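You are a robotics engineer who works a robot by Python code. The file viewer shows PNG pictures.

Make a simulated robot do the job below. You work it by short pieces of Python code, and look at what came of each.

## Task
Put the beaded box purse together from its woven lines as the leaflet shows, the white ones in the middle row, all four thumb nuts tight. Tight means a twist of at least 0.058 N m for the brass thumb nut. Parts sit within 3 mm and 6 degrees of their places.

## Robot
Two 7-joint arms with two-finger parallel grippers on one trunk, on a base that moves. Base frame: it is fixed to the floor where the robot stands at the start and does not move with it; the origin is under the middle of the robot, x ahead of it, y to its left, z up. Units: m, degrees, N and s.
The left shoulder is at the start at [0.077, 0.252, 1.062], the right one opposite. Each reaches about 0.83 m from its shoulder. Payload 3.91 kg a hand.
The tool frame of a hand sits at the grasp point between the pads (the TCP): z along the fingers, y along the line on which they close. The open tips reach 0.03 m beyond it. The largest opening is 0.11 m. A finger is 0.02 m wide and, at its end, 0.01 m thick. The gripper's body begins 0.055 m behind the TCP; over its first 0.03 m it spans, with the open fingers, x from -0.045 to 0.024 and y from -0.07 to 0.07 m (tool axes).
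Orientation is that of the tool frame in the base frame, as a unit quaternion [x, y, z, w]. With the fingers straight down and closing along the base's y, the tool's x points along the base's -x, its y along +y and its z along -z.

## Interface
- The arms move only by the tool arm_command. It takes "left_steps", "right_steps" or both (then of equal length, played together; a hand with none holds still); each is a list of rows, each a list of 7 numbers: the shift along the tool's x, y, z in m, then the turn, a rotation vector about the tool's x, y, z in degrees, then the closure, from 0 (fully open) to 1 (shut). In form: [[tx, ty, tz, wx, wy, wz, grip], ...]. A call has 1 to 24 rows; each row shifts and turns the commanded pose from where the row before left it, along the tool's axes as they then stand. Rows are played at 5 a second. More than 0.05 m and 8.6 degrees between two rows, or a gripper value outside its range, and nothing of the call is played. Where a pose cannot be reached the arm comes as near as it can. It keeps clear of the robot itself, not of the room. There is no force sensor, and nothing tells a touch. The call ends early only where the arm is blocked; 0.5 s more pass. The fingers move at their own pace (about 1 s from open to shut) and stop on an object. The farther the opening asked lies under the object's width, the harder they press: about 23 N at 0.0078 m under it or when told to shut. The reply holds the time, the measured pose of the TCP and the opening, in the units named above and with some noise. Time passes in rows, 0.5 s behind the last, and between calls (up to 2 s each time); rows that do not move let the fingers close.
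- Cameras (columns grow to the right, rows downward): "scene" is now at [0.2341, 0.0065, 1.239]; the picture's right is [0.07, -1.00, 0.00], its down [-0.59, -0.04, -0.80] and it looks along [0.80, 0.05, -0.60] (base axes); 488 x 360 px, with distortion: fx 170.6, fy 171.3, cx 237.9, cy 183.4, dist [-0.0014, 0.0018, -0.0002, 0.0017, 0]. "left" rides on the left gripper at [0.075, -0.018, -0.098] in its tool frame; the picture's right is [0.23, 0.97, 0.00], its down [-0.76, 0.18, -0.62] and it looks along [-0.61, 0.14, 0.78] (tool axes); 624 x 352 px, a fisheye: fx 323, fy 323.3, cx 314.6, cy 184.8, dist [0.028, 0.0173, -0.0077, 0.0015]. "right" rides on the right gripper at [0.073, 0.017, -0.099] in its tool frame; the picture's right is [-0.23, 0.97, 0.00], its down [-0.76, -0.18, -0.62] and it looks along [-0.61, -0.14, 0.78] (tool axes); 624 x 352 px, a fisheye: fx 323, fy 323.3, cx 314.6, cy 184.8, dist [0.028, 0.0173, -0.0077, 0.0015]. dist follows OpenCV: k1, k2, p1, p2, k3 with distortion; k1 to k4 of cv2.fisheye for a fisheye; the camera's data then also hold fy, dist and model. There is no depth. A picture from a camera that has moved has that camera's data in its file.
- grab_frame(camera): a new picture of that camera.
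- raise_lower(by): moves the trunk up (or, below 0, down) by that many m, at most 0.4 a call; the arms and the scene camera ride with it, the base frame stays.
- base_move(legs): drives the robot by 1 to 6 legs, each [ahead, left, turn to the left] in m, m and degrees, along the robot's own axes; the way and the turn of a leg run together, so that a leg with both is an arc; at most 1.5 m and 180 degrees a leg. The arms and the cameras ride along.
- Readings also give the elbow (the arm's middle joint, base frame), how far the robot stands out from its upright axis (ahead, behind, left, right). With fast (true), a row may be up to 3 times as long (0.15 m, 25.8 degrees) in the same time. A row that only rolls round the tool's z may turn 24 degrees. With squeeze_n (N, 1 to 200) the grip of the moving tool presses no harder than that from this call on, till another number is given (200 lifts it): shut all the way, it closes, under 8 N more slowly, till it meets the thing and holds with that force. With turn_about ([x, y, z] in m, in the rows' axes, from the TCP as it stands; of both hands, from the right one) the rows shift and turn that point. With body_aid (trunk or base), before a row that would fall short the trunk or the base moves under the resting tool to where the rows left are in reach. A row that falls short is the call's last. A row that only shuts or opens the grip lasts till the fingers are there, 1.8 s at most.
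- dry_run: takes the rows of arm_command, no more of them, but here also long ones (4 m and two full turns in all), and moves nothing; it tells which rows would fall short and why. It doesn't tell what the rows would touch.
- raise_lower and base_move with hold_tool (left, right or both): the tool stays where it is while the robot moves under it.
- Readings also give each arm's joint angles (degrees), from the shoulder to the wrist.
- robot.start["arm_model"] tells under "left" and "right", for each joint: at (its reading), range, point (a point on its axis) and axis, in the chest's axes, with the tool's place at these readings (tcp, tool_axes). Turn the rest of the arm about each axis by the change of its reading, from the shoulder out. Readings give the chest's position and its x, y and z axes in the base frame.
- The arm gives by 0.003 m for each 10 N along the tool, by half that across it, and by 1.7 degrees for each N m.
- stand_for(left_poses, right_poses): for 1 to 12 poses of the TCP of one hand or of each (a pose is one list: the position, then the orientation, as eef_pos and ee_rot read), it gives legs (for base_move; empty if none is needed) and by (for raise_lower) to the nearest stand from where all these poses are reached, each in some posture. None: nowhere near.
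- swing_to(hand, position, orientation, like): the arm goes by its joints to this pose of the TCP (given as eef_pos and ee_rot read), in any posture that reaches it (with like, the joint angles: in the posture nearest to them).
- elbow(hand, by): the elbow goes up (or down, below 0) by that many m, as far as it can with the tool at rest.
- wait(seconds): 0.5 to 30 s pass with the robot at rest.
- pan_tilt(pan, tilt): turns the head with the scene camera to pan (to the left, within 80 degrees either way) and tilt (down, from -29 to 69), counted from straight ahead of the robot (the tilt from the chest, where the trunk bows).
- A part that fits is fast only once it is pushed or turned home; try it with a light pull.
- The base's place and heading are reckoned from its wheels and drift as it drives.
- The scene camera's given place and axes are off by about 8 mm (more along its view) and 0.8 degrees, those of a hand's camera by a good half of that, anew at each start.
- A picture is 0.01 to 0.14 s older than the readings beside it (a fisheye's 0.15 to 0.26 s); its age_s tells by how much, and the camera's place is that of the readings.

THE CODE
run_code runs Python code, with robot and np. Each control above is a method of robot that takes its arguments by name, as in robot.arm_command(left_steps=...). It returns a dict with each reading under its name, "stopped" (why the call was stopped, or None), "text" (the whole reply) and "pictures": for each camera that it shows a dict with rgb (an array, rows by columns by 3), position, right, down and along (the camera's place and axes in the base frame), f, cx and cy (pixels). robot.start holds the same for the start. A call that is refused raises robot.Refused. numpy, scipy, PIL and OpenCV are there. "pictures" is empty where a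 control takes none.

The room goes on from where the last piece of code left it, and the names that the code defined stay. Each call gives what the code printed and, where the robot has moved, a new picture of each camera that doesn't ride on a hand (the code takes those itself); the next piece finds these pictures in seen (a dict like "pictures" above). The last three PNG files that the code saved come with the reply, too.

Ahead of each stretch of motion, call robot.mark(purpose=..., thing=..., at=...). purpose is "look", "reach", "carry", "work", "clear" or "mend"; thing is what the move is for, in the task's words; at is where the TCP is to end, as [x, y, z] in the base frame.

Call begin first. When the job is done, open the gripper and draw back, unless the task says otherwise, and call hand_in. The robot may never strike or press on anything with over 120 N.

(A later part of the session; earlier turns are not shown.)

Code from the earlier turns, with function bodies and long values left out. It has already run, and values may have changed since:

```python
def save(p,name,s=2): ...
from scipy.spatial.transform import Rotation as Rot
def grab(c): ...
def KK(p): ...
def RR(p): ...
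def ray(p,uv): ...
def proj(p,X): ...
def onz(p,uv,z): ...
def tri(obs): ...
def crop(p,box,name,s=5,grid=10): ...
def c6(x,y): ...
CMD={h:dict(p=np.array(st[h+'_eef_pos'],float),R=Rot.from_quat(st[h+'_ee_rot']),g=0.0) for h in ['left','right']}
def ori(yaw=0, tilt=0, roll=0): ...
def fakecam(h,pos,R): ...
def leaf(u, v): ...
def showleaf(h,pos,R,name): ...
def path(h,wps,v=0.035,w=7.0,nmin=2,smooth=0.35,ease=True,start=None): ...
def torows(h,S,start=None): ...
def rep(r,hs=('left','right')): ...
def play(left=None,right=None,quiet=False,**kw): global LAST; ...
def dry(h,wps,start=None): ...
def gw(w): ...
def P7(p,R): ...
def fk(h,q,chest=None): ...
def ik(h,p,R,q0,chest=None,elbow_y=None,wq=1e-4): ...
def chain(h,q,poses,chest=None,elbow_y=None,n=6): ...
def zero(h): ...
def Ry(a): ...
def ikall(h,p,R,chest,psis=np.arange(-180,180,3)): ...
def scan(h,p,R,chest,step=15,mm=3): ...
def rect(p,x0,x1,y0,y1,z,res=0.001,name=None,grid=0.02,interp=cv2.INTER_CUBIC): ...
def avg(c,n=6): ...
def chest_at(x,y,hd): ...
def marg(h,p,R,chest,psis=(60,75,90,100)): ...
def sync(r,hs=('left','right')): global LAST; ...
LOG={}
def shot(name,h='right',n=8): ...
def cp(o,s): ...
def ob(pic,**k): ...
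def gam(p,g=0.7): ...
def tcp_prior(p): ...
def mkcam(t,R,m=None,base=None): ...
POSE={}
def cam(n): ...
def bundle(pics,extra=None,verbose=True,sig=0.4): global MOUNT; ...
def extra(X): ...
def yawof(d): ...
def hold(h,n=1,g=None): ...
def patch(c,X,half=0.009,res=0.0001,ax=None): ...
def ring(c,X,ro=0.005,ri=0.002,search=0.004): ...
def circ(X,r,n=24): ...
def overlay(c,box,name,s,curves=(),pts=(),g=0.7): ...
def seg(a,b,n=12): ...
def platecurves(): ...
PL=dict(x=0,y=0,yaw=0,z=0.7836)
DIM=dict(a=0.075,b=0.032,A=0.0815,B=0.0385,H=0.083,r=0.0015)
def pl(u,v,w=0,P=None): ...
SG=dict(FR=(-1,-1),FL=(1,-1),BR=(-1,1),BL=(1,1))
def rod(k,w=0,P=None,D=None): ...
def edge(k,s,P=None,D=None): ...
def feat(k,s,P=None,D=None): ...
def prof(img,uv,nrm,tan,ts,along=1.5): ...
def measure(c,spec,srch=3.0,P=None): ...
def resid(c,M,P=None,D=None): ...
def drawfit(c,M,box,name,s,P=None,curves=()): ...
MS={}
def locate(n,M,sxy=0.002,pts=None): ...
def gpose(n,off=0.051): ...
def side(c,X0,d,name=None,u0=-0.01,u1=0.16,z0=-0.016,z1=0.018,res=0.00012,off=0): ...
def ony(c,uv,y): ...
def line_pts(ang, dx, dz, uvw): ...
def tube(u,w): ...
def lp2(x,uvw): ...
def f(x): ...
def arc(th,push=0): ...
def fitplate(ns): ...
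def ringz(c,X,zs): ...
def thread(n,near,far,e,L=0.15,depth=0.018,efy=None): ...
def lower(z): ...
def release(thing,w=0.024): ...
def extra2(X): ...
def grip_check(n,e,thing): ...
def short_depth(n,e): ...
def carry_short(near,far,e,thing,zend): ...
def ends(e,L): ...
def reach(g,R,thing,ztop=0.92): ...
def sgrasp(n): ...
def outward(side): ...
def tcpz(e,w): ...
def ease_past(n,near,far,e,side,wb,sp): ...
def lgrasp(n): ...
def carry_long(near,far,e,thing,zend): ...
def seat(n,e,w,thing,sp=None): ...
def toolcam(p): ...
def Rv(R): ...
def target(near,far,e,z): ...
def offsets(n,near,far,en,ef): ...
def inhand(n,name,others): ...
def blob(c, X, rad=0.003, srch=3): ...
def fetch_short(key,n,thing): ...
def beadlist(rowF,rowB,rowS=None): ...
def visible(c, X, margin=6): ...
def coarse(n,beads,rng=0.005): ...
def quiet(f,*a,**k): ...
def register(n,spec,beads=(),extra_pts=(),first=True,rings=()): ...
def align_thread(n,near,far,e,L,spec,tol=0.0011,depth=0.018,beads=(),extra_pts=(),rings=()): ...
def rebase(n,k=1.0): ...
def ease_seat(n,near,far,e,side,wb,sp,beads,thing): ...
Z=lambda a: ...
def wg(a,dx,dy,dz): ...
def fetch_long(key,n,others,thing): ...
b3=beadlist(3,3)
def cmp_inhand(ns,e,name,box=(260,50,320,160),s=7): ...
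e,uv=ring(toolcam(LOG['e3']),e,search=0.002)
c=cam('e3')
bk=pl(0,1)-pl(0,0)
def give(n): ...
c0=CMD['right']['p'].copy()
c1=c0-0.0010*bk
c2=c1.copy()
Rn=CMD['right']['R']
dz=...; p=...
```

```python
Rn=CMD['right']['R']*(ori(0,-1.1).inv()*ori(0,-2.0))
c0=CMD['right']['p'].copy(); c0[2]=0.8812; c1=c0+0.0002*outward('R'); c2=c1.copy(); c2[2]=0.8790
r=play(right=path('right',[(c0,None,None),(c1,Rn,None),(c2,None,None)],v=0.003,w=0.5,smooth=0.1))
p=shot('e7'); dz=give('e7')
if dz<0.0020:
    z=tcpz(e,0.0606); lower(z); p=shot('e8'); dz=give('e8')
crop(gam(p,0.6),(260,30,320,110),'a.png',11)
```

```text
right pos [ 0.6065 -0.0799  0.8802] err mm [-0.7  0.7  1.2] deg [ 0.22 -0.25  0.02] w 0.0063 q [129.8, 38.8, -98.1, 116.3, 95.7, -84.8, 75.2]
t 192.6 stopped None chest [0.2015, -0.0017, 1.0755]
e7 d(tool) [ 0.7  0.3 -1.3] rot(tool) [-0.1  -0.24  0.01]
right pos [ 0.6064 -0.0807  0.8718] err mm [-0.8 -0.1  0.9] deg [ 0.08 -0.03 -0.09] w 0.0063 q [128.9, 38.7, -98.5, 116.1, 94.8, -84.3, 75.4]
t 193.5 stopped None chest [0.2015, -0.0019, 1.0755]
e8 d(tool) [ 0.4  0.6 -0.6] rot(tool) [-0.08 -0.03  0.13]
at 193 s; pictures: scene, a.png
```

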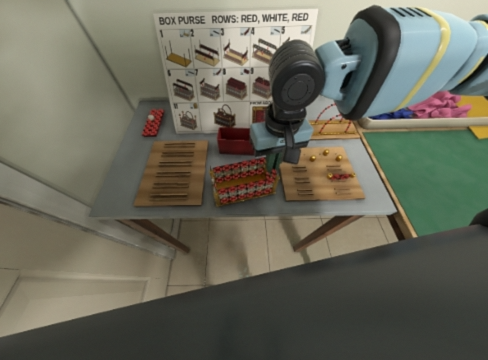

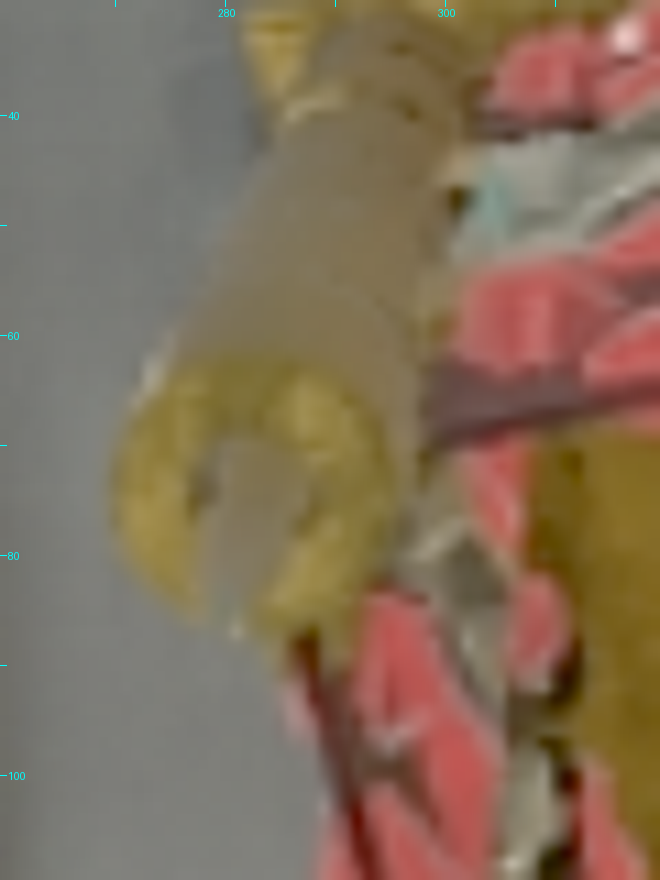

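```python
n='e8'; POSE.pop(n,None); register(n,{'F': (0.03, 0.33, 8),'BL': (0.067, 0.079, 5)},b3[:5]); rebase(n,0.7)
release('third red short line'); p=shot('e9')
TILT=Rot.identity()
e=fetch_short('S5r','f1','fourth red short line'); print(e)
cmp_inhand(['f1b','f1c'],e,'b.png')
crop(gam(LOG['e9'],0.7),(220,0,624,200),'a.png',3)
```

```text
coarse 5 beads [35.5596  0.0005  0.002   0.5   ]
e8 pose-cmd mm [-0.77  1.63  0.64] deg [ 0.08 -0.06  0.12] yaw sd 0.09 res {'BL': (-0.07, 3), 'F': (-0.06, 8)}
  pts [[-0.4, -0.6], [-0.4, -0.8], [0.2, -1.3], [1.4, -1.1], [1.2, -1.9]]
plate {'x': 0.5881, 'y': -0.0076, 'yaw': 101.7069, 'z': 0.7836}
right pos [ 0.5991 -0.2713  0.8243] err mm [-1.  -1.4  0.3] deg [0.16 0.16 0.05] w 0.0242 q [123.7, 72.9, -101.1, 126.6, 84.8, -81.9, -25.9]
t 197.5 stopped None chest [0.2017, -0.0012, 1.0733]
arrival [ 0.0325 -0.0012  0.0155]
open: eyelet in hand [ 0.0325 -0.0012  0.0155]
width 0.0059
right pos [ 0.5993 -0.2702  0.843 ] err mm [-0.8 -0.3  1. ] deg [0.24 0.08 0.05] w 0.0059 q [125.3, 73.3, -99.2, 127.1, 87.1, -84.3, -26.0]
t 199.5 stopped None chest [0.2018, -0.0012, 1.0733]
shut [ 0.0326 -0.0007  0.0155] lifted [ 0.0325 -0.0005  0.0155] shift px [0.5911 0.1208] iou 0.81
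depth 0.013899999999999964 [ 0.0325 -0.0012  0.0155] [-0.0324 -0.0014  0.0155]
[ 0.0328 -0.0004  0.0147]
at 200 s; pictures: scene, b.png, a.png
```

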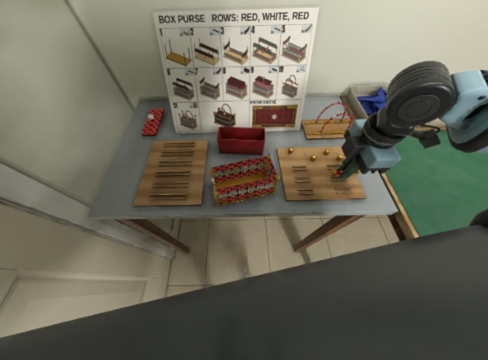

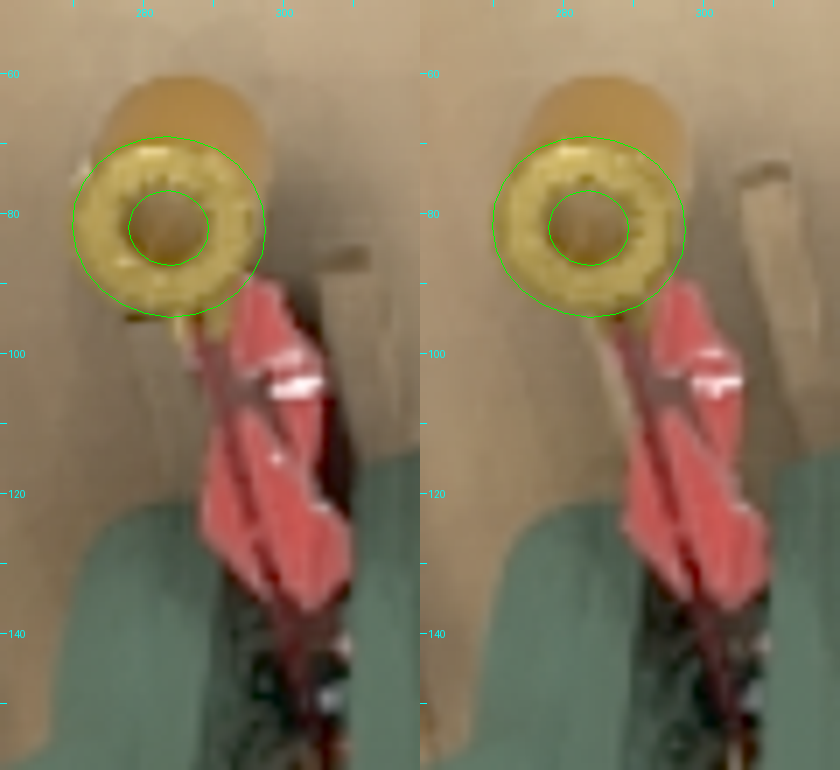

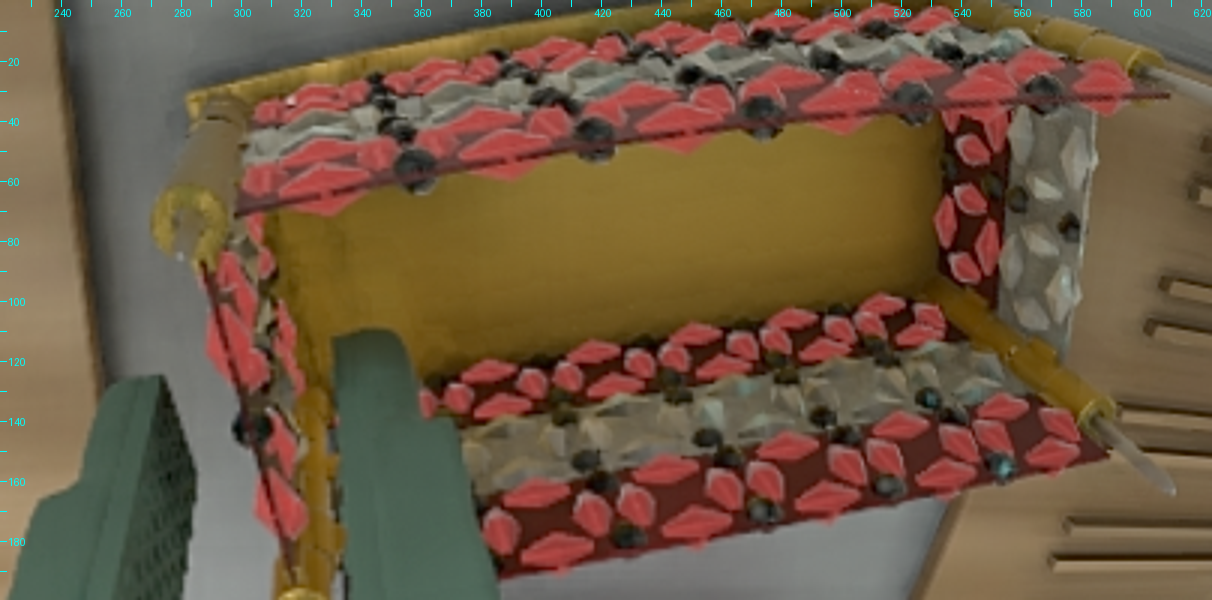

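```python
SC_f1=avg('scene',12)
r=carry_short('FL','BL',e,'fourth red short line',tcpz(e,0.060))
p=shot('f2'); print(ring(toolcam(p),e,search=0.003))
cmp_inhand(['f1c','f2'],e,'b.png')
spL3={'F': (0.4, 0.95, 10), 'L': (0.1, 0.7, 6), 'FR': (0.074, 0.080, 4), 'BR': (0.074, 0.080, 3)}
register('f2',spL3,b3[:5]); offsets('f2','FL','BL',*ends(e,0.064))
drawfit(cam('f2'),MS['f2'],(0,0,400,200),'a.png',3)
```

```text
scene pos sd mm [0. 0. 0.] img sd 0.7180330446243057
right pos [0.5734 0.067  0.9067] err mm [-0.2  1.   2.4] deg [0.2  0.25 0.11] w 0.0059 q [133.9, 13.4, -96.1, 103.4, 100.3, -84.0, 86.9]
t 203.3 stopped None chest [0.2022, -0.0025, 1.0693]
(array([0.034 , 0.    , 0.0147]), array([283.7738,  78.9171]))
coarse 5 beads [34.6108  0.0005 -0.002   0.5   ]
f2 pose-cmd mm [-0.46  1.01  2.33] deg [0.1  0.08 0.11] yaw sd 0.09 res {'BR': (0.42, 3), 'F': (-0.08, 10), 'FR': (-0.2, 3), 'L': (0.31, 6)}
  pts [[-2.2, 1.4], [-2.4, 1.2], [-1.9, 0.3], [-1.4, -0.4], [-0.8, -0.9]]
rod-eyelet mm: near [  0.41  -0.65 -13.37] far [  0.54  -1.29 -13.3 ] corr [ 0.48 -0.98] yaw -0.58
at 203 s; pictures: scene, b.png, a.png
```

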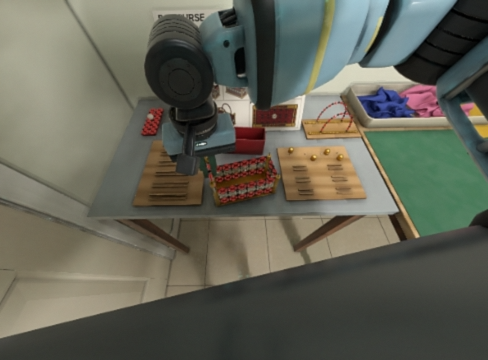

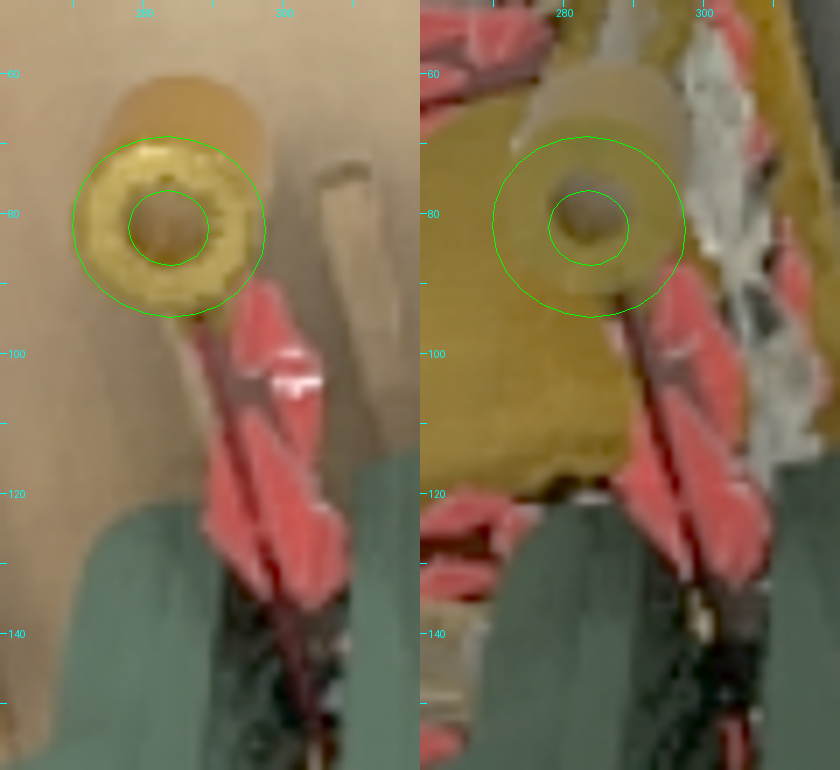

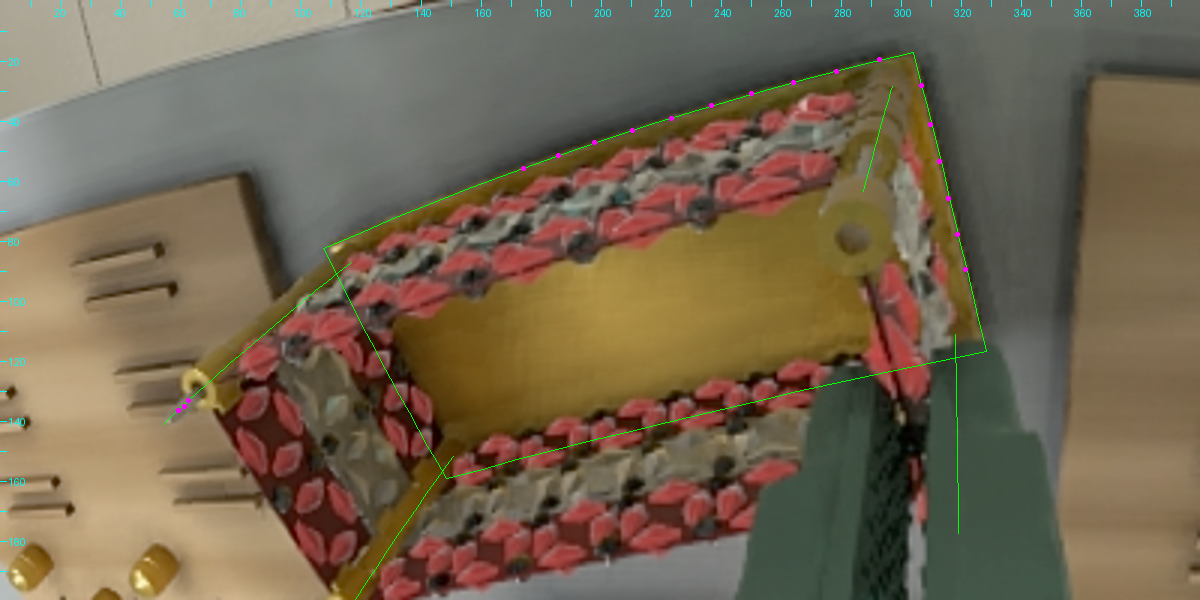

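```python
TILT=ori(0).inv()*ori(0,-1.6)
e=TILT.apply([0.0336,0.0,0.0157]); e,uv=ring(toolcam(LOG['f2']),e,search=0.001); print(e,uv)
t,R=POSE['f2']; zh=PL['z']+DIM['H']+e[2]+0.012+0.004
tt,RR_=target(rod('FL'),rod('BL'),e*[1,0,1],zh)
dp=t-LOG['f2']['cmd']['p']; dyaw=(R*LOG['f2']['cmd']['R'].inv()).as_rotvec(degrees=True)[2]
c0=tt-dp*[1,1,0]; Rn=Rot.from_euler('z',-dyaw,degrees=True)*RR_
print(c0,CMD['right']['p'])
play(right=path('right',[(c0,Rn,None)],v=0.005,w=2))
p=shot('f3'); POSE['f3']=(c0+dp*[1,1,0.3],Rot.from_euler('z',dyaw,degrees=True)*Rn)
register('f3',spL3,b3[2:5]); offsets('f3','FL','BL',*ends(e,0.064))
print(ring(toolcam(p),e,search=0.001))
drawfit(cam('f3'),MS['f3'],(0,0,400,200),'a.png',3)
overlay(cam('f3'),(260,20,330,110),'b.png',10,[circ(rod('FL',0.060),0.0051),circ(rod('FL',0.08),0.0015)],[rod('FL',0.083)],g=0.6)
```

```text
[ 0.034  -0.0001  0.0148] [283.8923  79.0044]
[0.5753 0.0653 0.8974] [0.5736 0.066  0.9043]
right pos [0.5736 0.0658 0.8985] err mm [-1.7  0.5  1.1] deg [0.16 0.03 0.35] w 0.0059 q [132.7, 13.6, -96.5, 102.6, 100.6, -84.1, 85.7]
t 204.1 stopped None chest [0.202, -0.0024, 1.0693]
coarse 3 beads [37.6761 -0.0005 -0.001   0.5   ]
f3 pose-cmd mm [-0.97 -0.18  1.09] deg [ 0.04 -0.13  0.24] yaw sd 0.09 res {'BR': (0.37, 3), 'F': (-0.09, 10), 'FR': (-0.42, 3), 'L': (-0.11, 6)}
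  pts [[-1.2, -0.4], [-1.2, -1.4], [-1.0, -1.8]]
rod-eyelet mm: near [ 0.41  1.34 -5.01] far [ 0.47  1.05 -5.16] corr [0.44 1.19] yaw -0.26
(array([ 0.0342, -0.0001,  0.0148]), array([283.7487,  78.5088]))
at 204 s; pictures: scene, a.png, b.png
```

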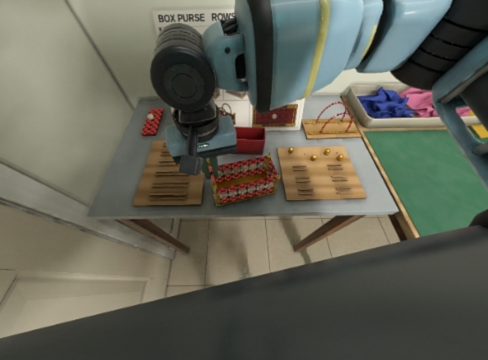

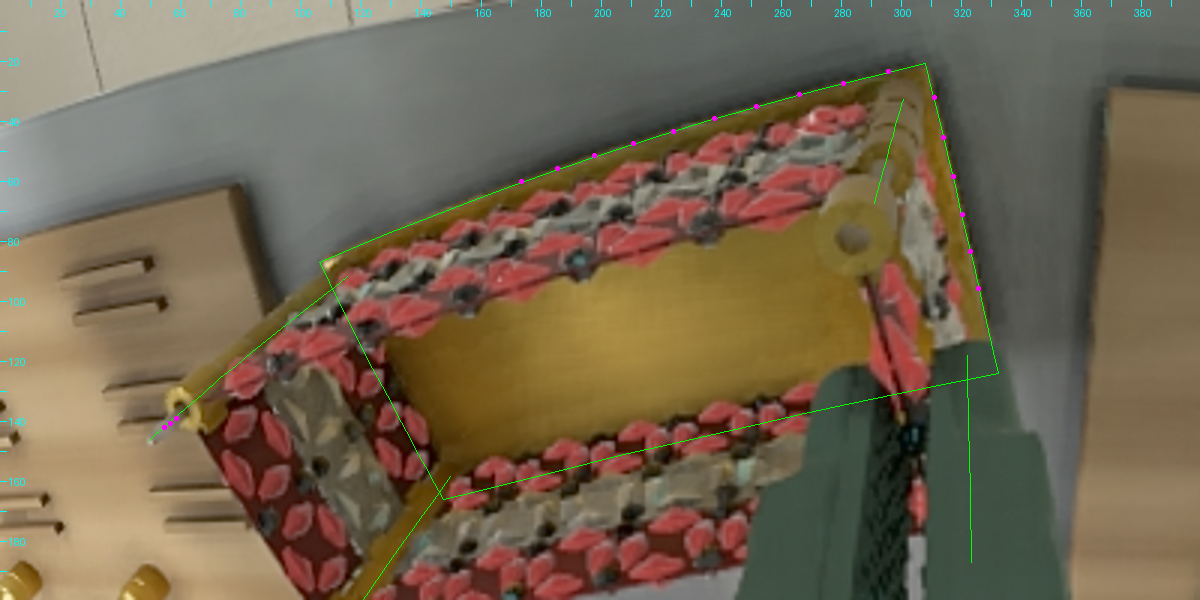

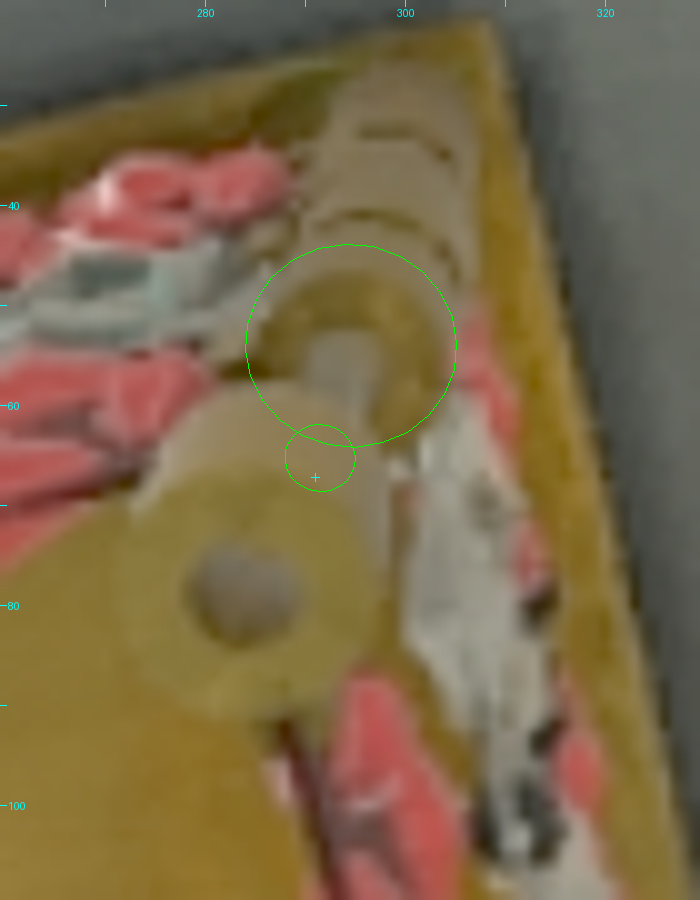

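```python
e=np.array([0.0341,-0.0001,0.0148])
p=align_thread('f3','FL','BL',e,0.064,spL3,tol=0.0016,depth=0.007,beads=b3[2:5])
print(p['moved'],p['dz']); give('f3t')
n='f3t'; POSE[n]=(POSE['f3'][0]+CMD['right']['p']-LOG['f3']['cmd']['p'],POSE['f3'][1])
register(n,spL3,b3[2:5]); offsets(n,'FL','BL',*ends(e,0.064))
overlay(cam(n),(260,20,330,110),'b.png',10,[circ(rod('FL',0.060),0.0051)],[rod('FL',0.083)],g=0.6)
```

```text
coarse 3 beads [37.6761 -0.0005 -0.001   0.5   ]
f3 pose-cmd mm [-0.97 -0.18  1.09] deg [ 0.04 -0.13  0.24] yaw sd 0.09 res {'BR': (0.37, 3), 'F': (-0.09, 10), 'FR': (-0.42, 3), 'L': (-0.11, 6)}
  pts [[-1.2, -0.4], [-1.2, -1.4], [-1.0, -1.8]]
rod-eyelet mm: near [ 0.48  1.35 -4.96] far [ 0.54  1.07 -5.12] corr [0.51 1.2 ] yaw -0.26
right pos [0.575  0.0656 0.8878] err mm [-0.8 -0.9  1.4] deg [-0.07  0.01  0.03] w 0.0059 q [131.7, 13.3, -97.2, 102.4, 99.4, -83.3, 86.3]
t 205.3 stopped None chest [0.202, -0.0023, 1.0693]
eyelet moved in hand mm [0.1 0.  0. ]
0.00010000000000000286 0.001232125280066998
f3t d(tool) [ 1.2  0.1 -1.2] rot(tool) [ 0.02  0.02 -0.02]
coarse 3 beads [37.7979 -0.0005 -0.0005  0.5   ]
f3t pose-cmd mm [-1.05 -0.3   1.01] deg [ 0.05 -0.07  0.03] yaw sd 0.09 res {'BR': (-0.01, 3), 'F': (-0.04, 10), 'FR': (0.03, 4), 'L': (0.23, 6)}
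  pts [[-1.4, -0.2], [-1.0, -1.2], [-0.8, -1.4]]
rod-eyelet mm: near [0.14 0.   6.03] far [0.09 0.23 5.95] corr [0.11 0.12] yaw 0.21
at 205 s; pictures: scene, b.png
```

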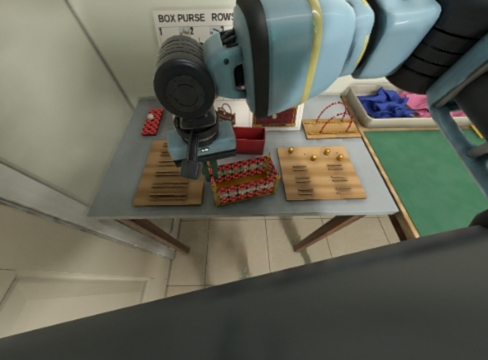

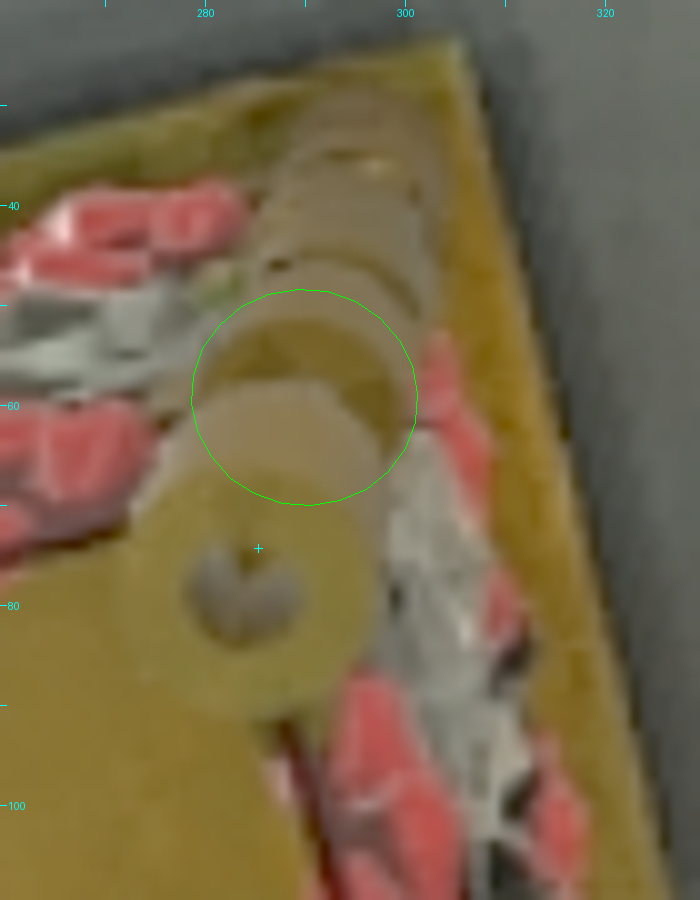

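```python
o=outward('L'); bk=pl(0,1)-pl(0,0)
c0=CMD['right']['p']+0.0007*o+0.0004*bk; Rn=Rot.from_euler('z',0.2,degrees=True)*CMD['right']['R']; c1=c0.copy(); c0[2]=tcpz(e,0.0745)-0.0005; c1[2]=tcpz(e,0.0680)-0.0005
r=play(right=path('right',[(c0,Rn,None),(c1,Rn,None)],v=0.003,smooth=0.1))
p=shot('f4'); dz=give('f4')
if dz<0.0028:
    z=tcpz(e,0.0603); lower(z); p=shot('f5'); dz=give('f5')
crop(gam(p,0.6),(260,20,330,110),'a.png',10)
```

```text
right pos [0.5748 0.0678 0.8822] err mm [-1.3  0.6  4.3] deg [ 0.12  0.37 -0.17] w 0.0059 q [131.1, 13.3, -97.4, 102.1, 99.1, -83.1, 86.1]
t 206.5 stopped None chest [0.2017, -0.0024, 1.0694]
f4 d(tool) [ 1.5  0.9 -4.6] rot(tool) [-0.11  0.31  0.17]
at 207 s; pictures: scene, a.png
```

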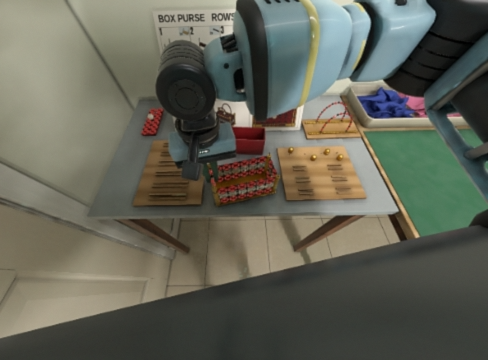

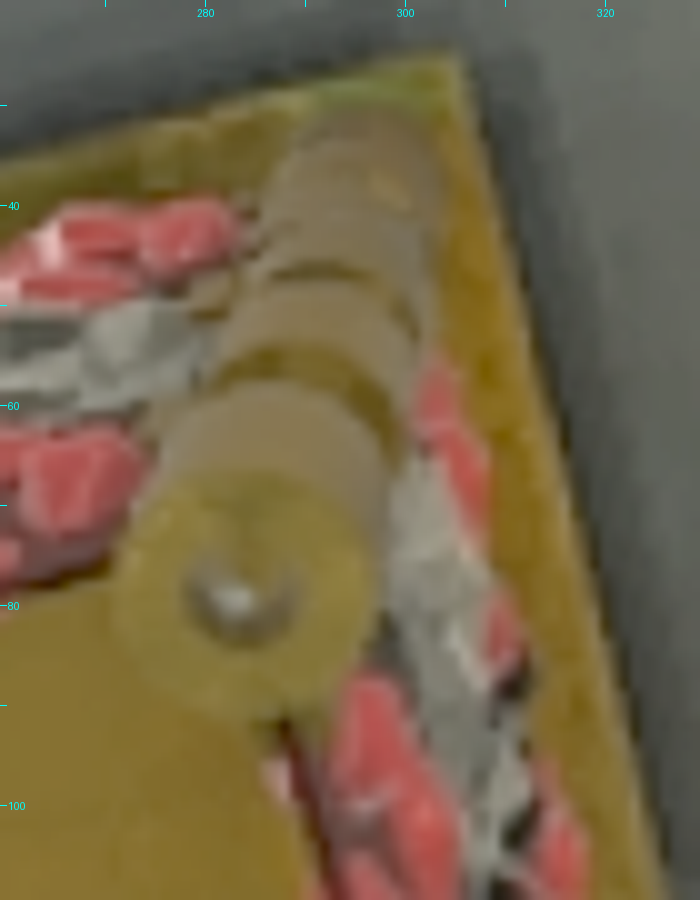

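```python
robot.mark(purpose='mend',thing='fourth red short line',at=[0.576,0.067,tcpz(e,0.060)])
Rn=CMD['right']['R']*(ori(0,-1.6).inv()*ori(0,-1.1))
c0=CMD['right']['p'].copy(); c0[2]=0.8808; c1=c0+0.0005*bk; c2=c1.copy(); c2[2]=0.8785
r=play(right=path('right',[(c0,None,None),(c1,Rn,None),(c2,None,None)],v=0.003,w=0.3,smooth=0.1))
p=shot('f5'); dz=give('f5')
if dz<0.0024:
    z=tcpz(e,0.0603); lower(z); p=shot('f6'); dz=give('f6')
crop(gam(p,0.6),(260,20,330,110),'a.png',10)
```

```text
right pos [0.5749 0.068  0.8819] err mm [-1.7  0.7  3.4] deg [-0.07  0.62 -0.17] w 0.0059 q [131.0, 13.2, -97.4, 102.2, 98.8, -83.1, 86.1]
t 207.8 stopped None chest [0.202, -0.0016, 1.0706]
f5 d(tool) [ 1.3  1.  -3.3] rot(tool) [-0.03  0.6   0.15]
at 208 s; pictures: scene, a.png
```

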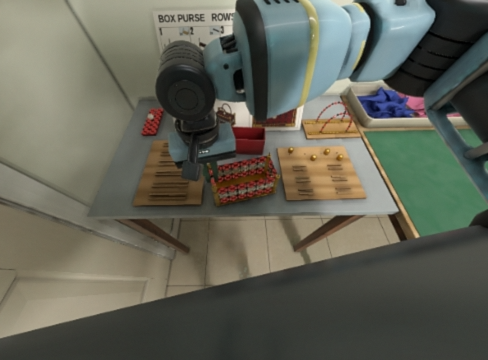

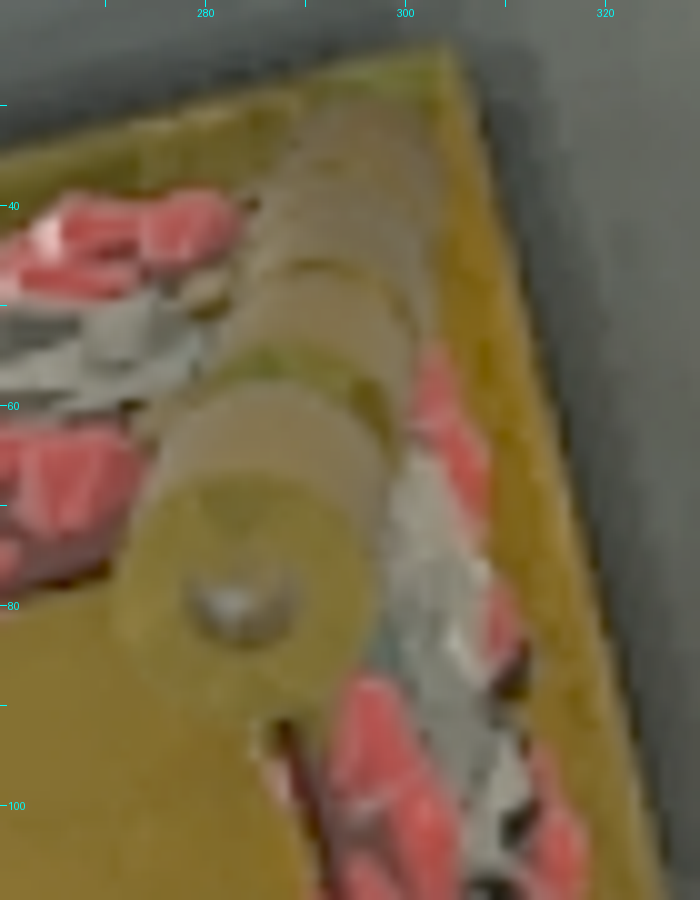

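```python
Rn=CMD['right']['R']*(ori(0,-1.1).inv()*ori(0,-1.3))
c0=CMD['right']['p'].copy(); c0[2]=0.8826; c2=c0.copy(); c2[2]=0.8782
r=play(right=path('right',[(c0,Rn,None)],v=0.004,smooth=0.1)+path('right',[(c2,None,None)],v=0.003,start=dict(p=c0,R=Rn,g=1.0)))
p=shot('f6'); dz=give('f6')
if dz<0.0024:
    z=tcpz(e,0.0603); lower(z); p=shot('f7'); dz=give('f7')
crop(gam(p,0.6),(260,20,330,110),'a.png',10)
```

```text
right pos [0.5753 0.068  0.8819] err mm [-1.3  0.7  3.7] deg [-0.11  0.07 -0.17] w 0.0059 q [131.0, 13.1, -97.4, 102.1, 98.6, -83.2, 86.3]
t 209.0 stopped None chest [0.2019, -0.0019, 1.0706]
f6 d(tool) [ 1.2  1.4 -4. ] rot(tool) [0.1  0.14 0.18]
at 209 s; pictures: scene, a.png
```

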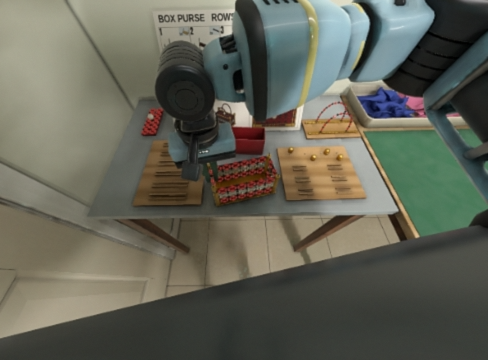

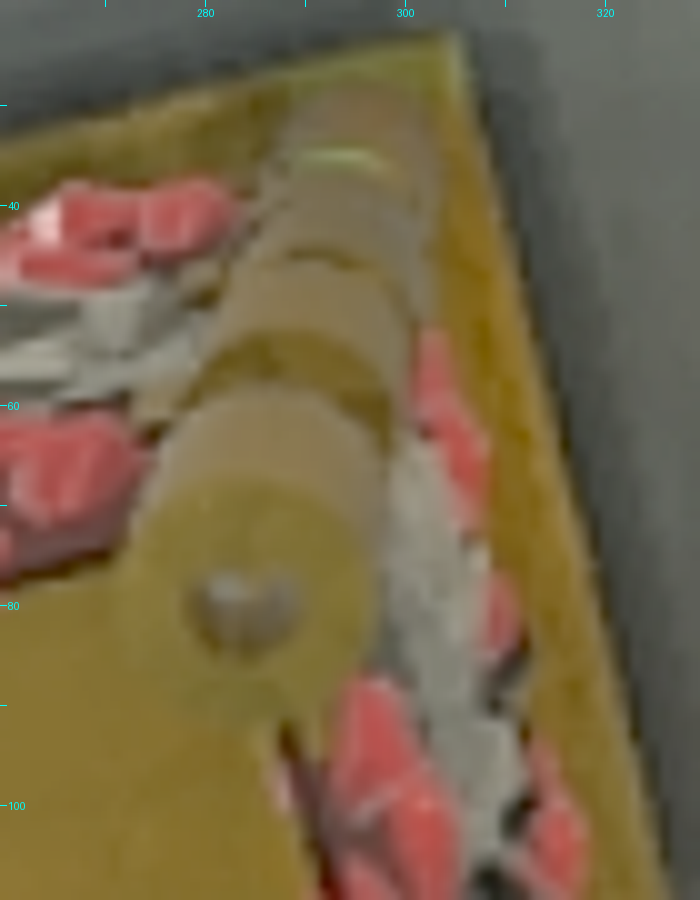

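```python
Rn=CMD['right']['R']*(ori(0,-1.3).inv()*ori(0,0.0))
c0=CMD['right']['p'].copy(); c0[2]=0.8830; c1=c0-0.0005*bk; c2=c1.copy(); c2[2]=0.8786
r=play(right=path('right',[(c0,None,None),(c1,Rn,None)],v=0.004,w=0.8,smooth=0.1)+path('right',[(c2,None,None)],v=0.003,start=dict(p=c1,R=Rn,g=1.0)))
p=shot('f7'); dz=give('f7')
if dz<0.0024:
    z=tcpz(e,0.0603); lower(z); p=shot('f8'); dz=give('f8')
crop(gam(p,0.6),(260,20,330,110),'a.png',10)
```

```text
right pos [0.5751 0.0663 0.8797] err mm [-1.  -0.9  1.1] deg [-0.02  0.23 -0.06] w 0.0059 q [132.1, 13.2, -98.8, 103.3, 98.1, -81.6, 87.1]
t 211.1 stopped None chest [0.2023, -0.001, 1.0697]
f7 d(tool) [ 1.  -0.5 -0.9] rot(tool) [-0.01  0.3   0.07]
right pos [0.5755 0.0673 0.872 ] err mm [-0.6  0.1  1.3] deg [-0.01  0.11 -0.06] w 0.0059 q [131.4, 13.2, -99.2, 103.3, 97.2, -81.1, 87.3]
t 211.8 stopped None chest [0.2024, -0.001, 1.0697]
f8 d(tool) [ 0.7  0.7 -0.7] rot(tool) [-0.01  0.18  0.13]
at 212 s; pictures: scene, a.png
```

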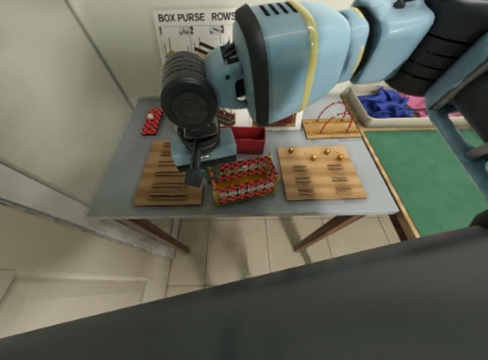

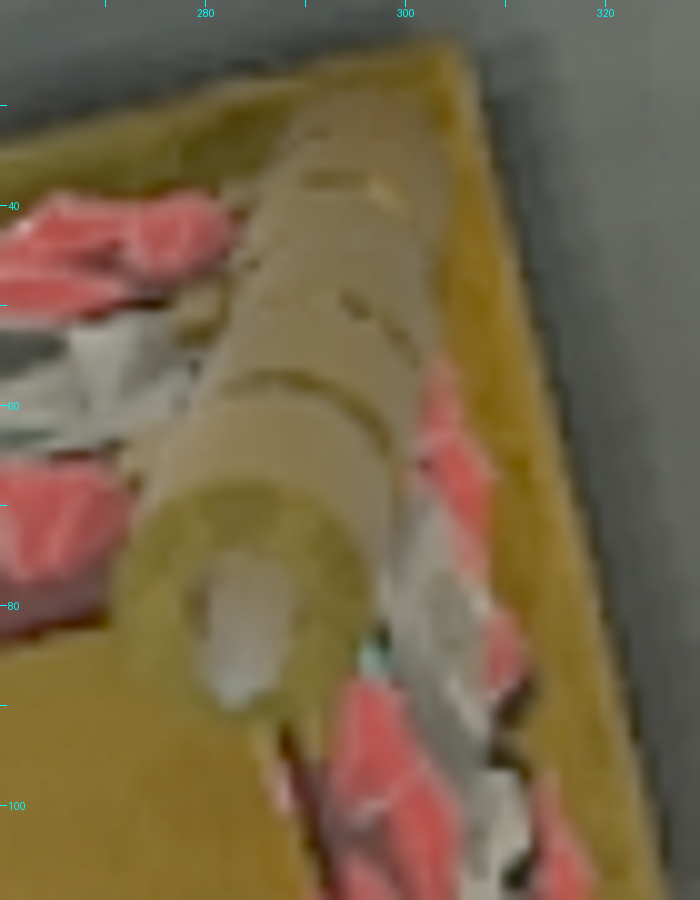

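```python
TILT=Rot.identity()
n='f8'; POSE.pop(n,None); register(n,spL3,b3[2:5]); rebase(n,0.7)
release('fourth red short line'); p=shot('f9')
crop(gam(p,0.7),(0,0,624,352),'a.png',2,grid=20)
crop(gam(SC_f1,0.6),(205,115,285,210),'b.png',12)
crop(gam(SC_f1,0.9),(155,60,305,140),'c.png',8)
```

```text
coarse 3 beads [38.9541  0.001  -0.0035  0.5   ]
f8 pose-cmd mm [-1.26 -1.68  1.68] deg [-0.05  0.01  0.25] yaw sd 0.08 res {'BR': (0.36, 3), 'F': (-0.12, 10), 'FR': (-0.24, 4), 'L': (0.05, 6)}
  pts [[-1.8, 0.6], [-1.7, 0.1], [-1.5, -0.1]]
plate {'x': 0.5883, 'y': -0.0062, 'yaw': 101.4753, 'z': 0.7836}
at 212 s; pictures: scene, a.png, b.png, c.png
```

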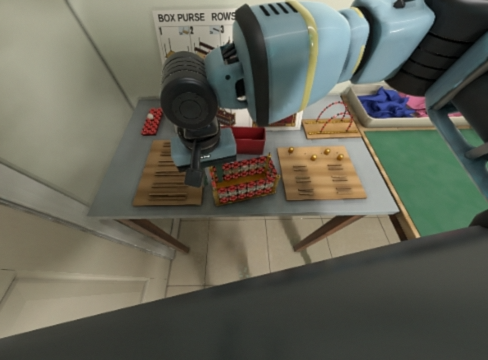

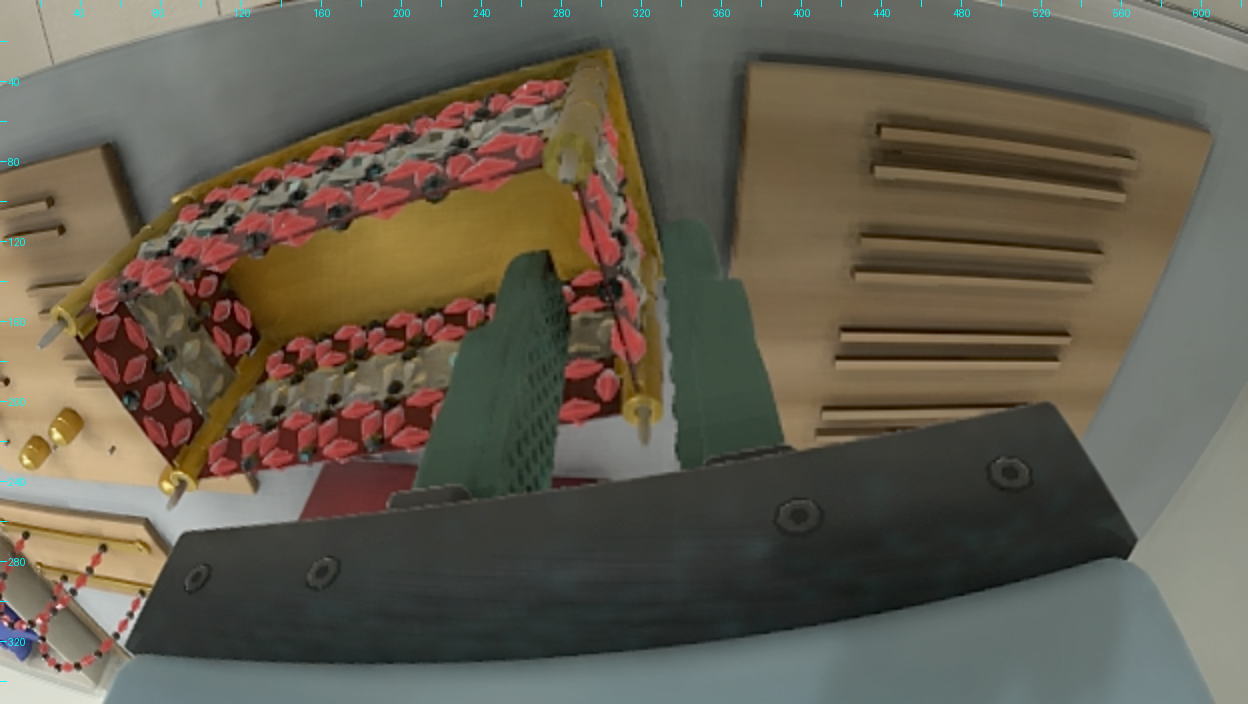

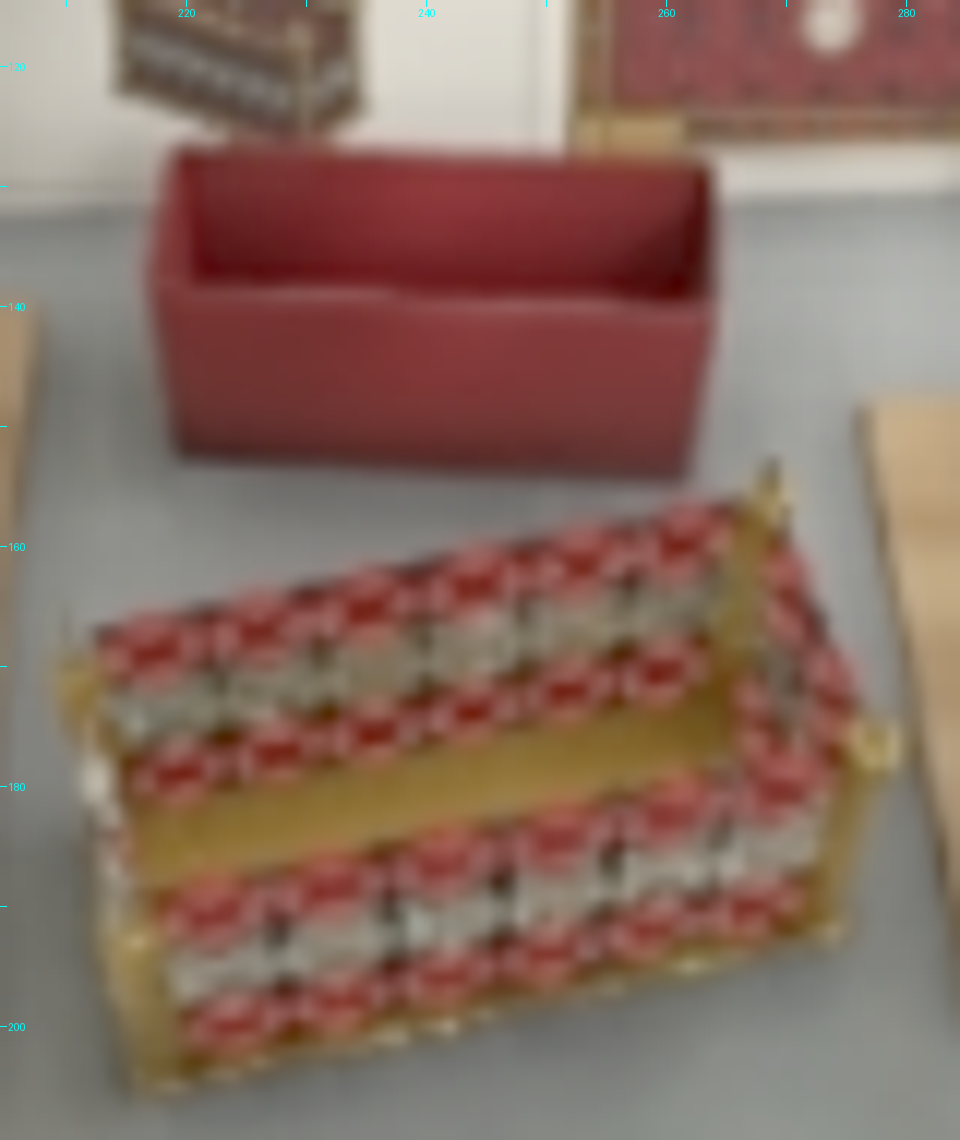

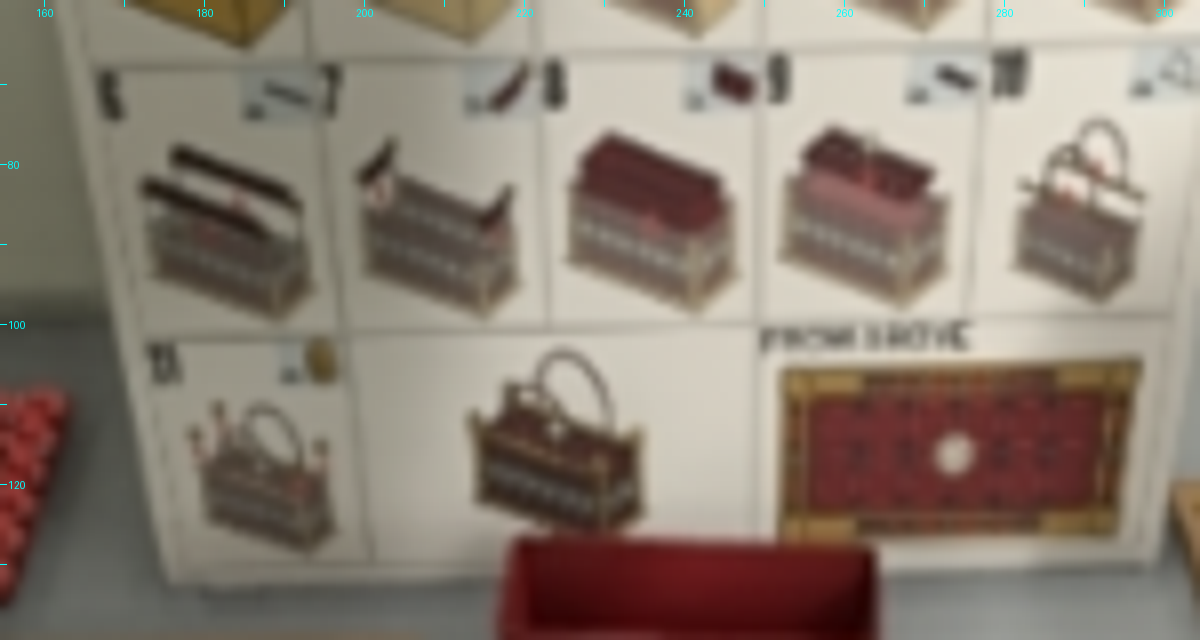

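```python
LN=dict(x=0.73,y=-0.01,yaw=84.5,L=0.135,W=0.052,H=0.066,z=0.780)
def boxc(B):
    c,s=np.cos(np.radians(B['yaw'])),np.sin(np.radians(B['yaw']))
    return {k+t:np.array([B['x']+SG[k][0]*B['L']/2*c+SG[k][1]*B['W']/2*s,B['y']+SG[k][0]*B['L']/2*s-SG[k][1]*B['W']/2*c,B['z']+(B['H'] if t=='t' else 0)]) for k in SG for t in 'bt'}
C=boxc(LN)
for n in LOG:
    if LOG[n].get('hand')!='right': continue
    c=cam(n); v=[k for k in C if visible(c,C[k])]
    if len(v)>=4: print(n,np.round(LOG[n]['tcp'],3),v)
print(SG)
```

```text
R1 [ 0.611 -0.272  1.054] ['FRb', 'FRt', 'FLb', 'FLt', 'BRb', 'BRt', 'BLb', 'BLt']
A [ 0.577 -0.055  0.985] ['FRb', 'FRt', 'FLb', 'FLt', 'BRb', 'BRt', 'BLb', 'BLt']
E [ 0.561 -0.033  0.917] ['FRb', 'FRt', 'FLb', 'FLt', 'BRb', 'BRt', 'BLb', 'BLt']
F [ 0.56  -0.033  0.888] ['FRb', 'FRt', 'FLb', 'BRb', 'BLb', 'BLt']
I [ 0.626 -0.026  0.919] ['FRb', 'FRt', 'FLb', 'FLt', 'BRb', 'BRt', 'BLb', 'BLt']
K [ 0.666 -0.047  0.83 ] ['FRb', 'FRt', 'BRb', 'BRt']
K2 [ 0.665 -0.047  0.828] ['FRb', 'FRt', 'BRb', 'BRt']
L [ 0.664 -0.034  0.817] ['FRb', 'FRt', 'BRb', 'BRt']
M0 [ 0.665 -0.034  0.817] ['FRb', 'FRt', 'BRb', 'BRt']
M [ 0.665 -0.034  0.836] ['FRb', 'FRt', 'BRb', 'BRt']
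N [ 0.621 -0.024  0.915] ['FRb', 'FRt', 'FLb', 'FLt', 'BRb', 'BRt', 'BLb', 'BLt']
Nt [ 0.62  -0.024  0.889] ['FRb', 'FRt', 'FLb', 'FLt', 'BRb', 'BRt', 'BLb', 'BLt']
O [ 0.62  -0.024  0.823] ['FRb', 'FRt', 'FLb', 'BRb', 'BLb']
Y [ 0.558 -0.038  0.919] ['FRb', 'FRt', 'FLb', 'FLt', 'BRb', 'BRt', 'BLb', 'BLt']
Y+ [ 0.556 -0.04   0.912] ['FRb', 'FRt', 'FLb', 'FLt', 'BRb', 'BRt', 'BLb', 'BLt']
Y++ [ 0.556 -0.039  0.912] ['FRb', 'FRt', 'FLb', 'FLt', 'BRb', 'BRt', 'BLb', 'BLt']
Y++t [ 0.557 -0.038  0.89 ] ['FRb', 'FRt', 'FLb', 'BRb', 'BLb', 'BLt']
Z [ 0.557 -0.038  0.848] ['FRb', 'FLb', 'BRb', 'BLb']
Zr [ 0.557 -0.038  0.848] ['FRb', 'FLb', 'BRb', 'BLb']
Y2 [ 0.618 -0.028  0.921] ['FRt', 'FLb', 'FLt', 'BRt', 'BLb', 'BLt']
Y2+ [ 0.621 -0.028  0.913] ['FRt', 'FLb', 'FLt', 'BRt', 'BLb', 'BLt']
Y2+t [ 0.619 -0.028  0.892] ['FRt', 'FLb', 'FLt', 'BRb', 'BRt', 'BLb', 'BLt']
Z2 [ 0.621 -0.028  0.851] ['FRb', 'FRt', 'FLb', 'BRb', 'BLb']
Z2r [ 0.621 -0.028  0.851] ['FRb', 'FRt', 'FLb', 'BRb', 'BLb']
c2 [ 0.558 -0.032  0.918] ['FRb', 'FRt', 'FLb', 'FLt', 'BRb', 'BRt', 'BLb', 'BLt']
c2+ [ 0.558 -0.029  0.911] ['FRb', 'FRt', 'FLb', 'FLt', 'BRb', 'BRt', 'BLb', 'BLt']
c2+t [ 0.56  -0.03   0.888] ['FRb', 'FRt', 'FLb', 'FLt', 'BRb', 'BLb', 'BLt']
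c3 [ 0.559 -0.03   0.872] ['FRb', 'FRt', 'FLb', 'BRb', 'BLb', 'BLt']
c3r [ 0.559 -0.03   0.872] ['FRb', 'FRt', 'FLb', 'BRb', 'BLb', 'BLt']
d2 [ 0.621 -0.021  0.918] ['FRt', 'FLb', 'FLt', 'BRt', 'BLb', 'BLt']
d2+ [ 0.624 -0.023  0.912] ['FRt', 'FLb', 'FLt', 'BRb', 'BRt', 'BLb', 'BLt']
d2++ [ 0.624 -0.02   0.912] ['FRt', 'FLb', 'FLt', 'BRb', 'BRt', 'BLb', 'BLt']
d2++t [ 0.622 -0.019  0.891] ['FRt', 'FLb', 'FLt', 'BRb', 'BRt', 'BLb', 'BLt']
d3 [ 0.624 -0.019  0.872] ['FRb', 'FRt', 'FLb', 'BRb', 'BRt', 'BLb', 'BLt']
d3r [ 0.622 -0.018  0.873] ['FRb', 'FRt', 'FLb', 'BRb', 'BRt', 'BLb', 'BLt']
{'FR': (-1, -1), 'FL': (1, -1), 'BR': (-1, 1), 'BL': (1, 1)}
at 212 s; pictures: none, as the robot has not moved
```

```python
BE=[('FRb','FLb'),('FLb','BLb'),('BLb','BRb'),('BRb','FRb'),('FRt','FLt'),('FLt','BLt'),('BLt','BRt'),('BRt','FRt'),('FRb','FRt'),('FLb','FLt'),('BLb','BLt'),('BRb','BRt')]
def boxcurves(B): C=boxc(B); return [np.linspace(C[a],C[b],10) for a,b in BE]
def pcam(n): return mkcam(*tcp_prior(LOG[n]),base=LOG[n])
overlay(pcam('d2++'),(0,0,330,260),'a.png',4,boxcurves(LN),g=0.6)
overlay(pcam('c2'),(0,0,330,260),'b.png',4,boxcurves(LN),g=0.6)
overlay(pcam('R1'),(0,0,624,352),'c.png',2,boxcurves(LN),g=0.6)
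```

```text
at 212 s; pictures: a.png, b.png, c.png
```

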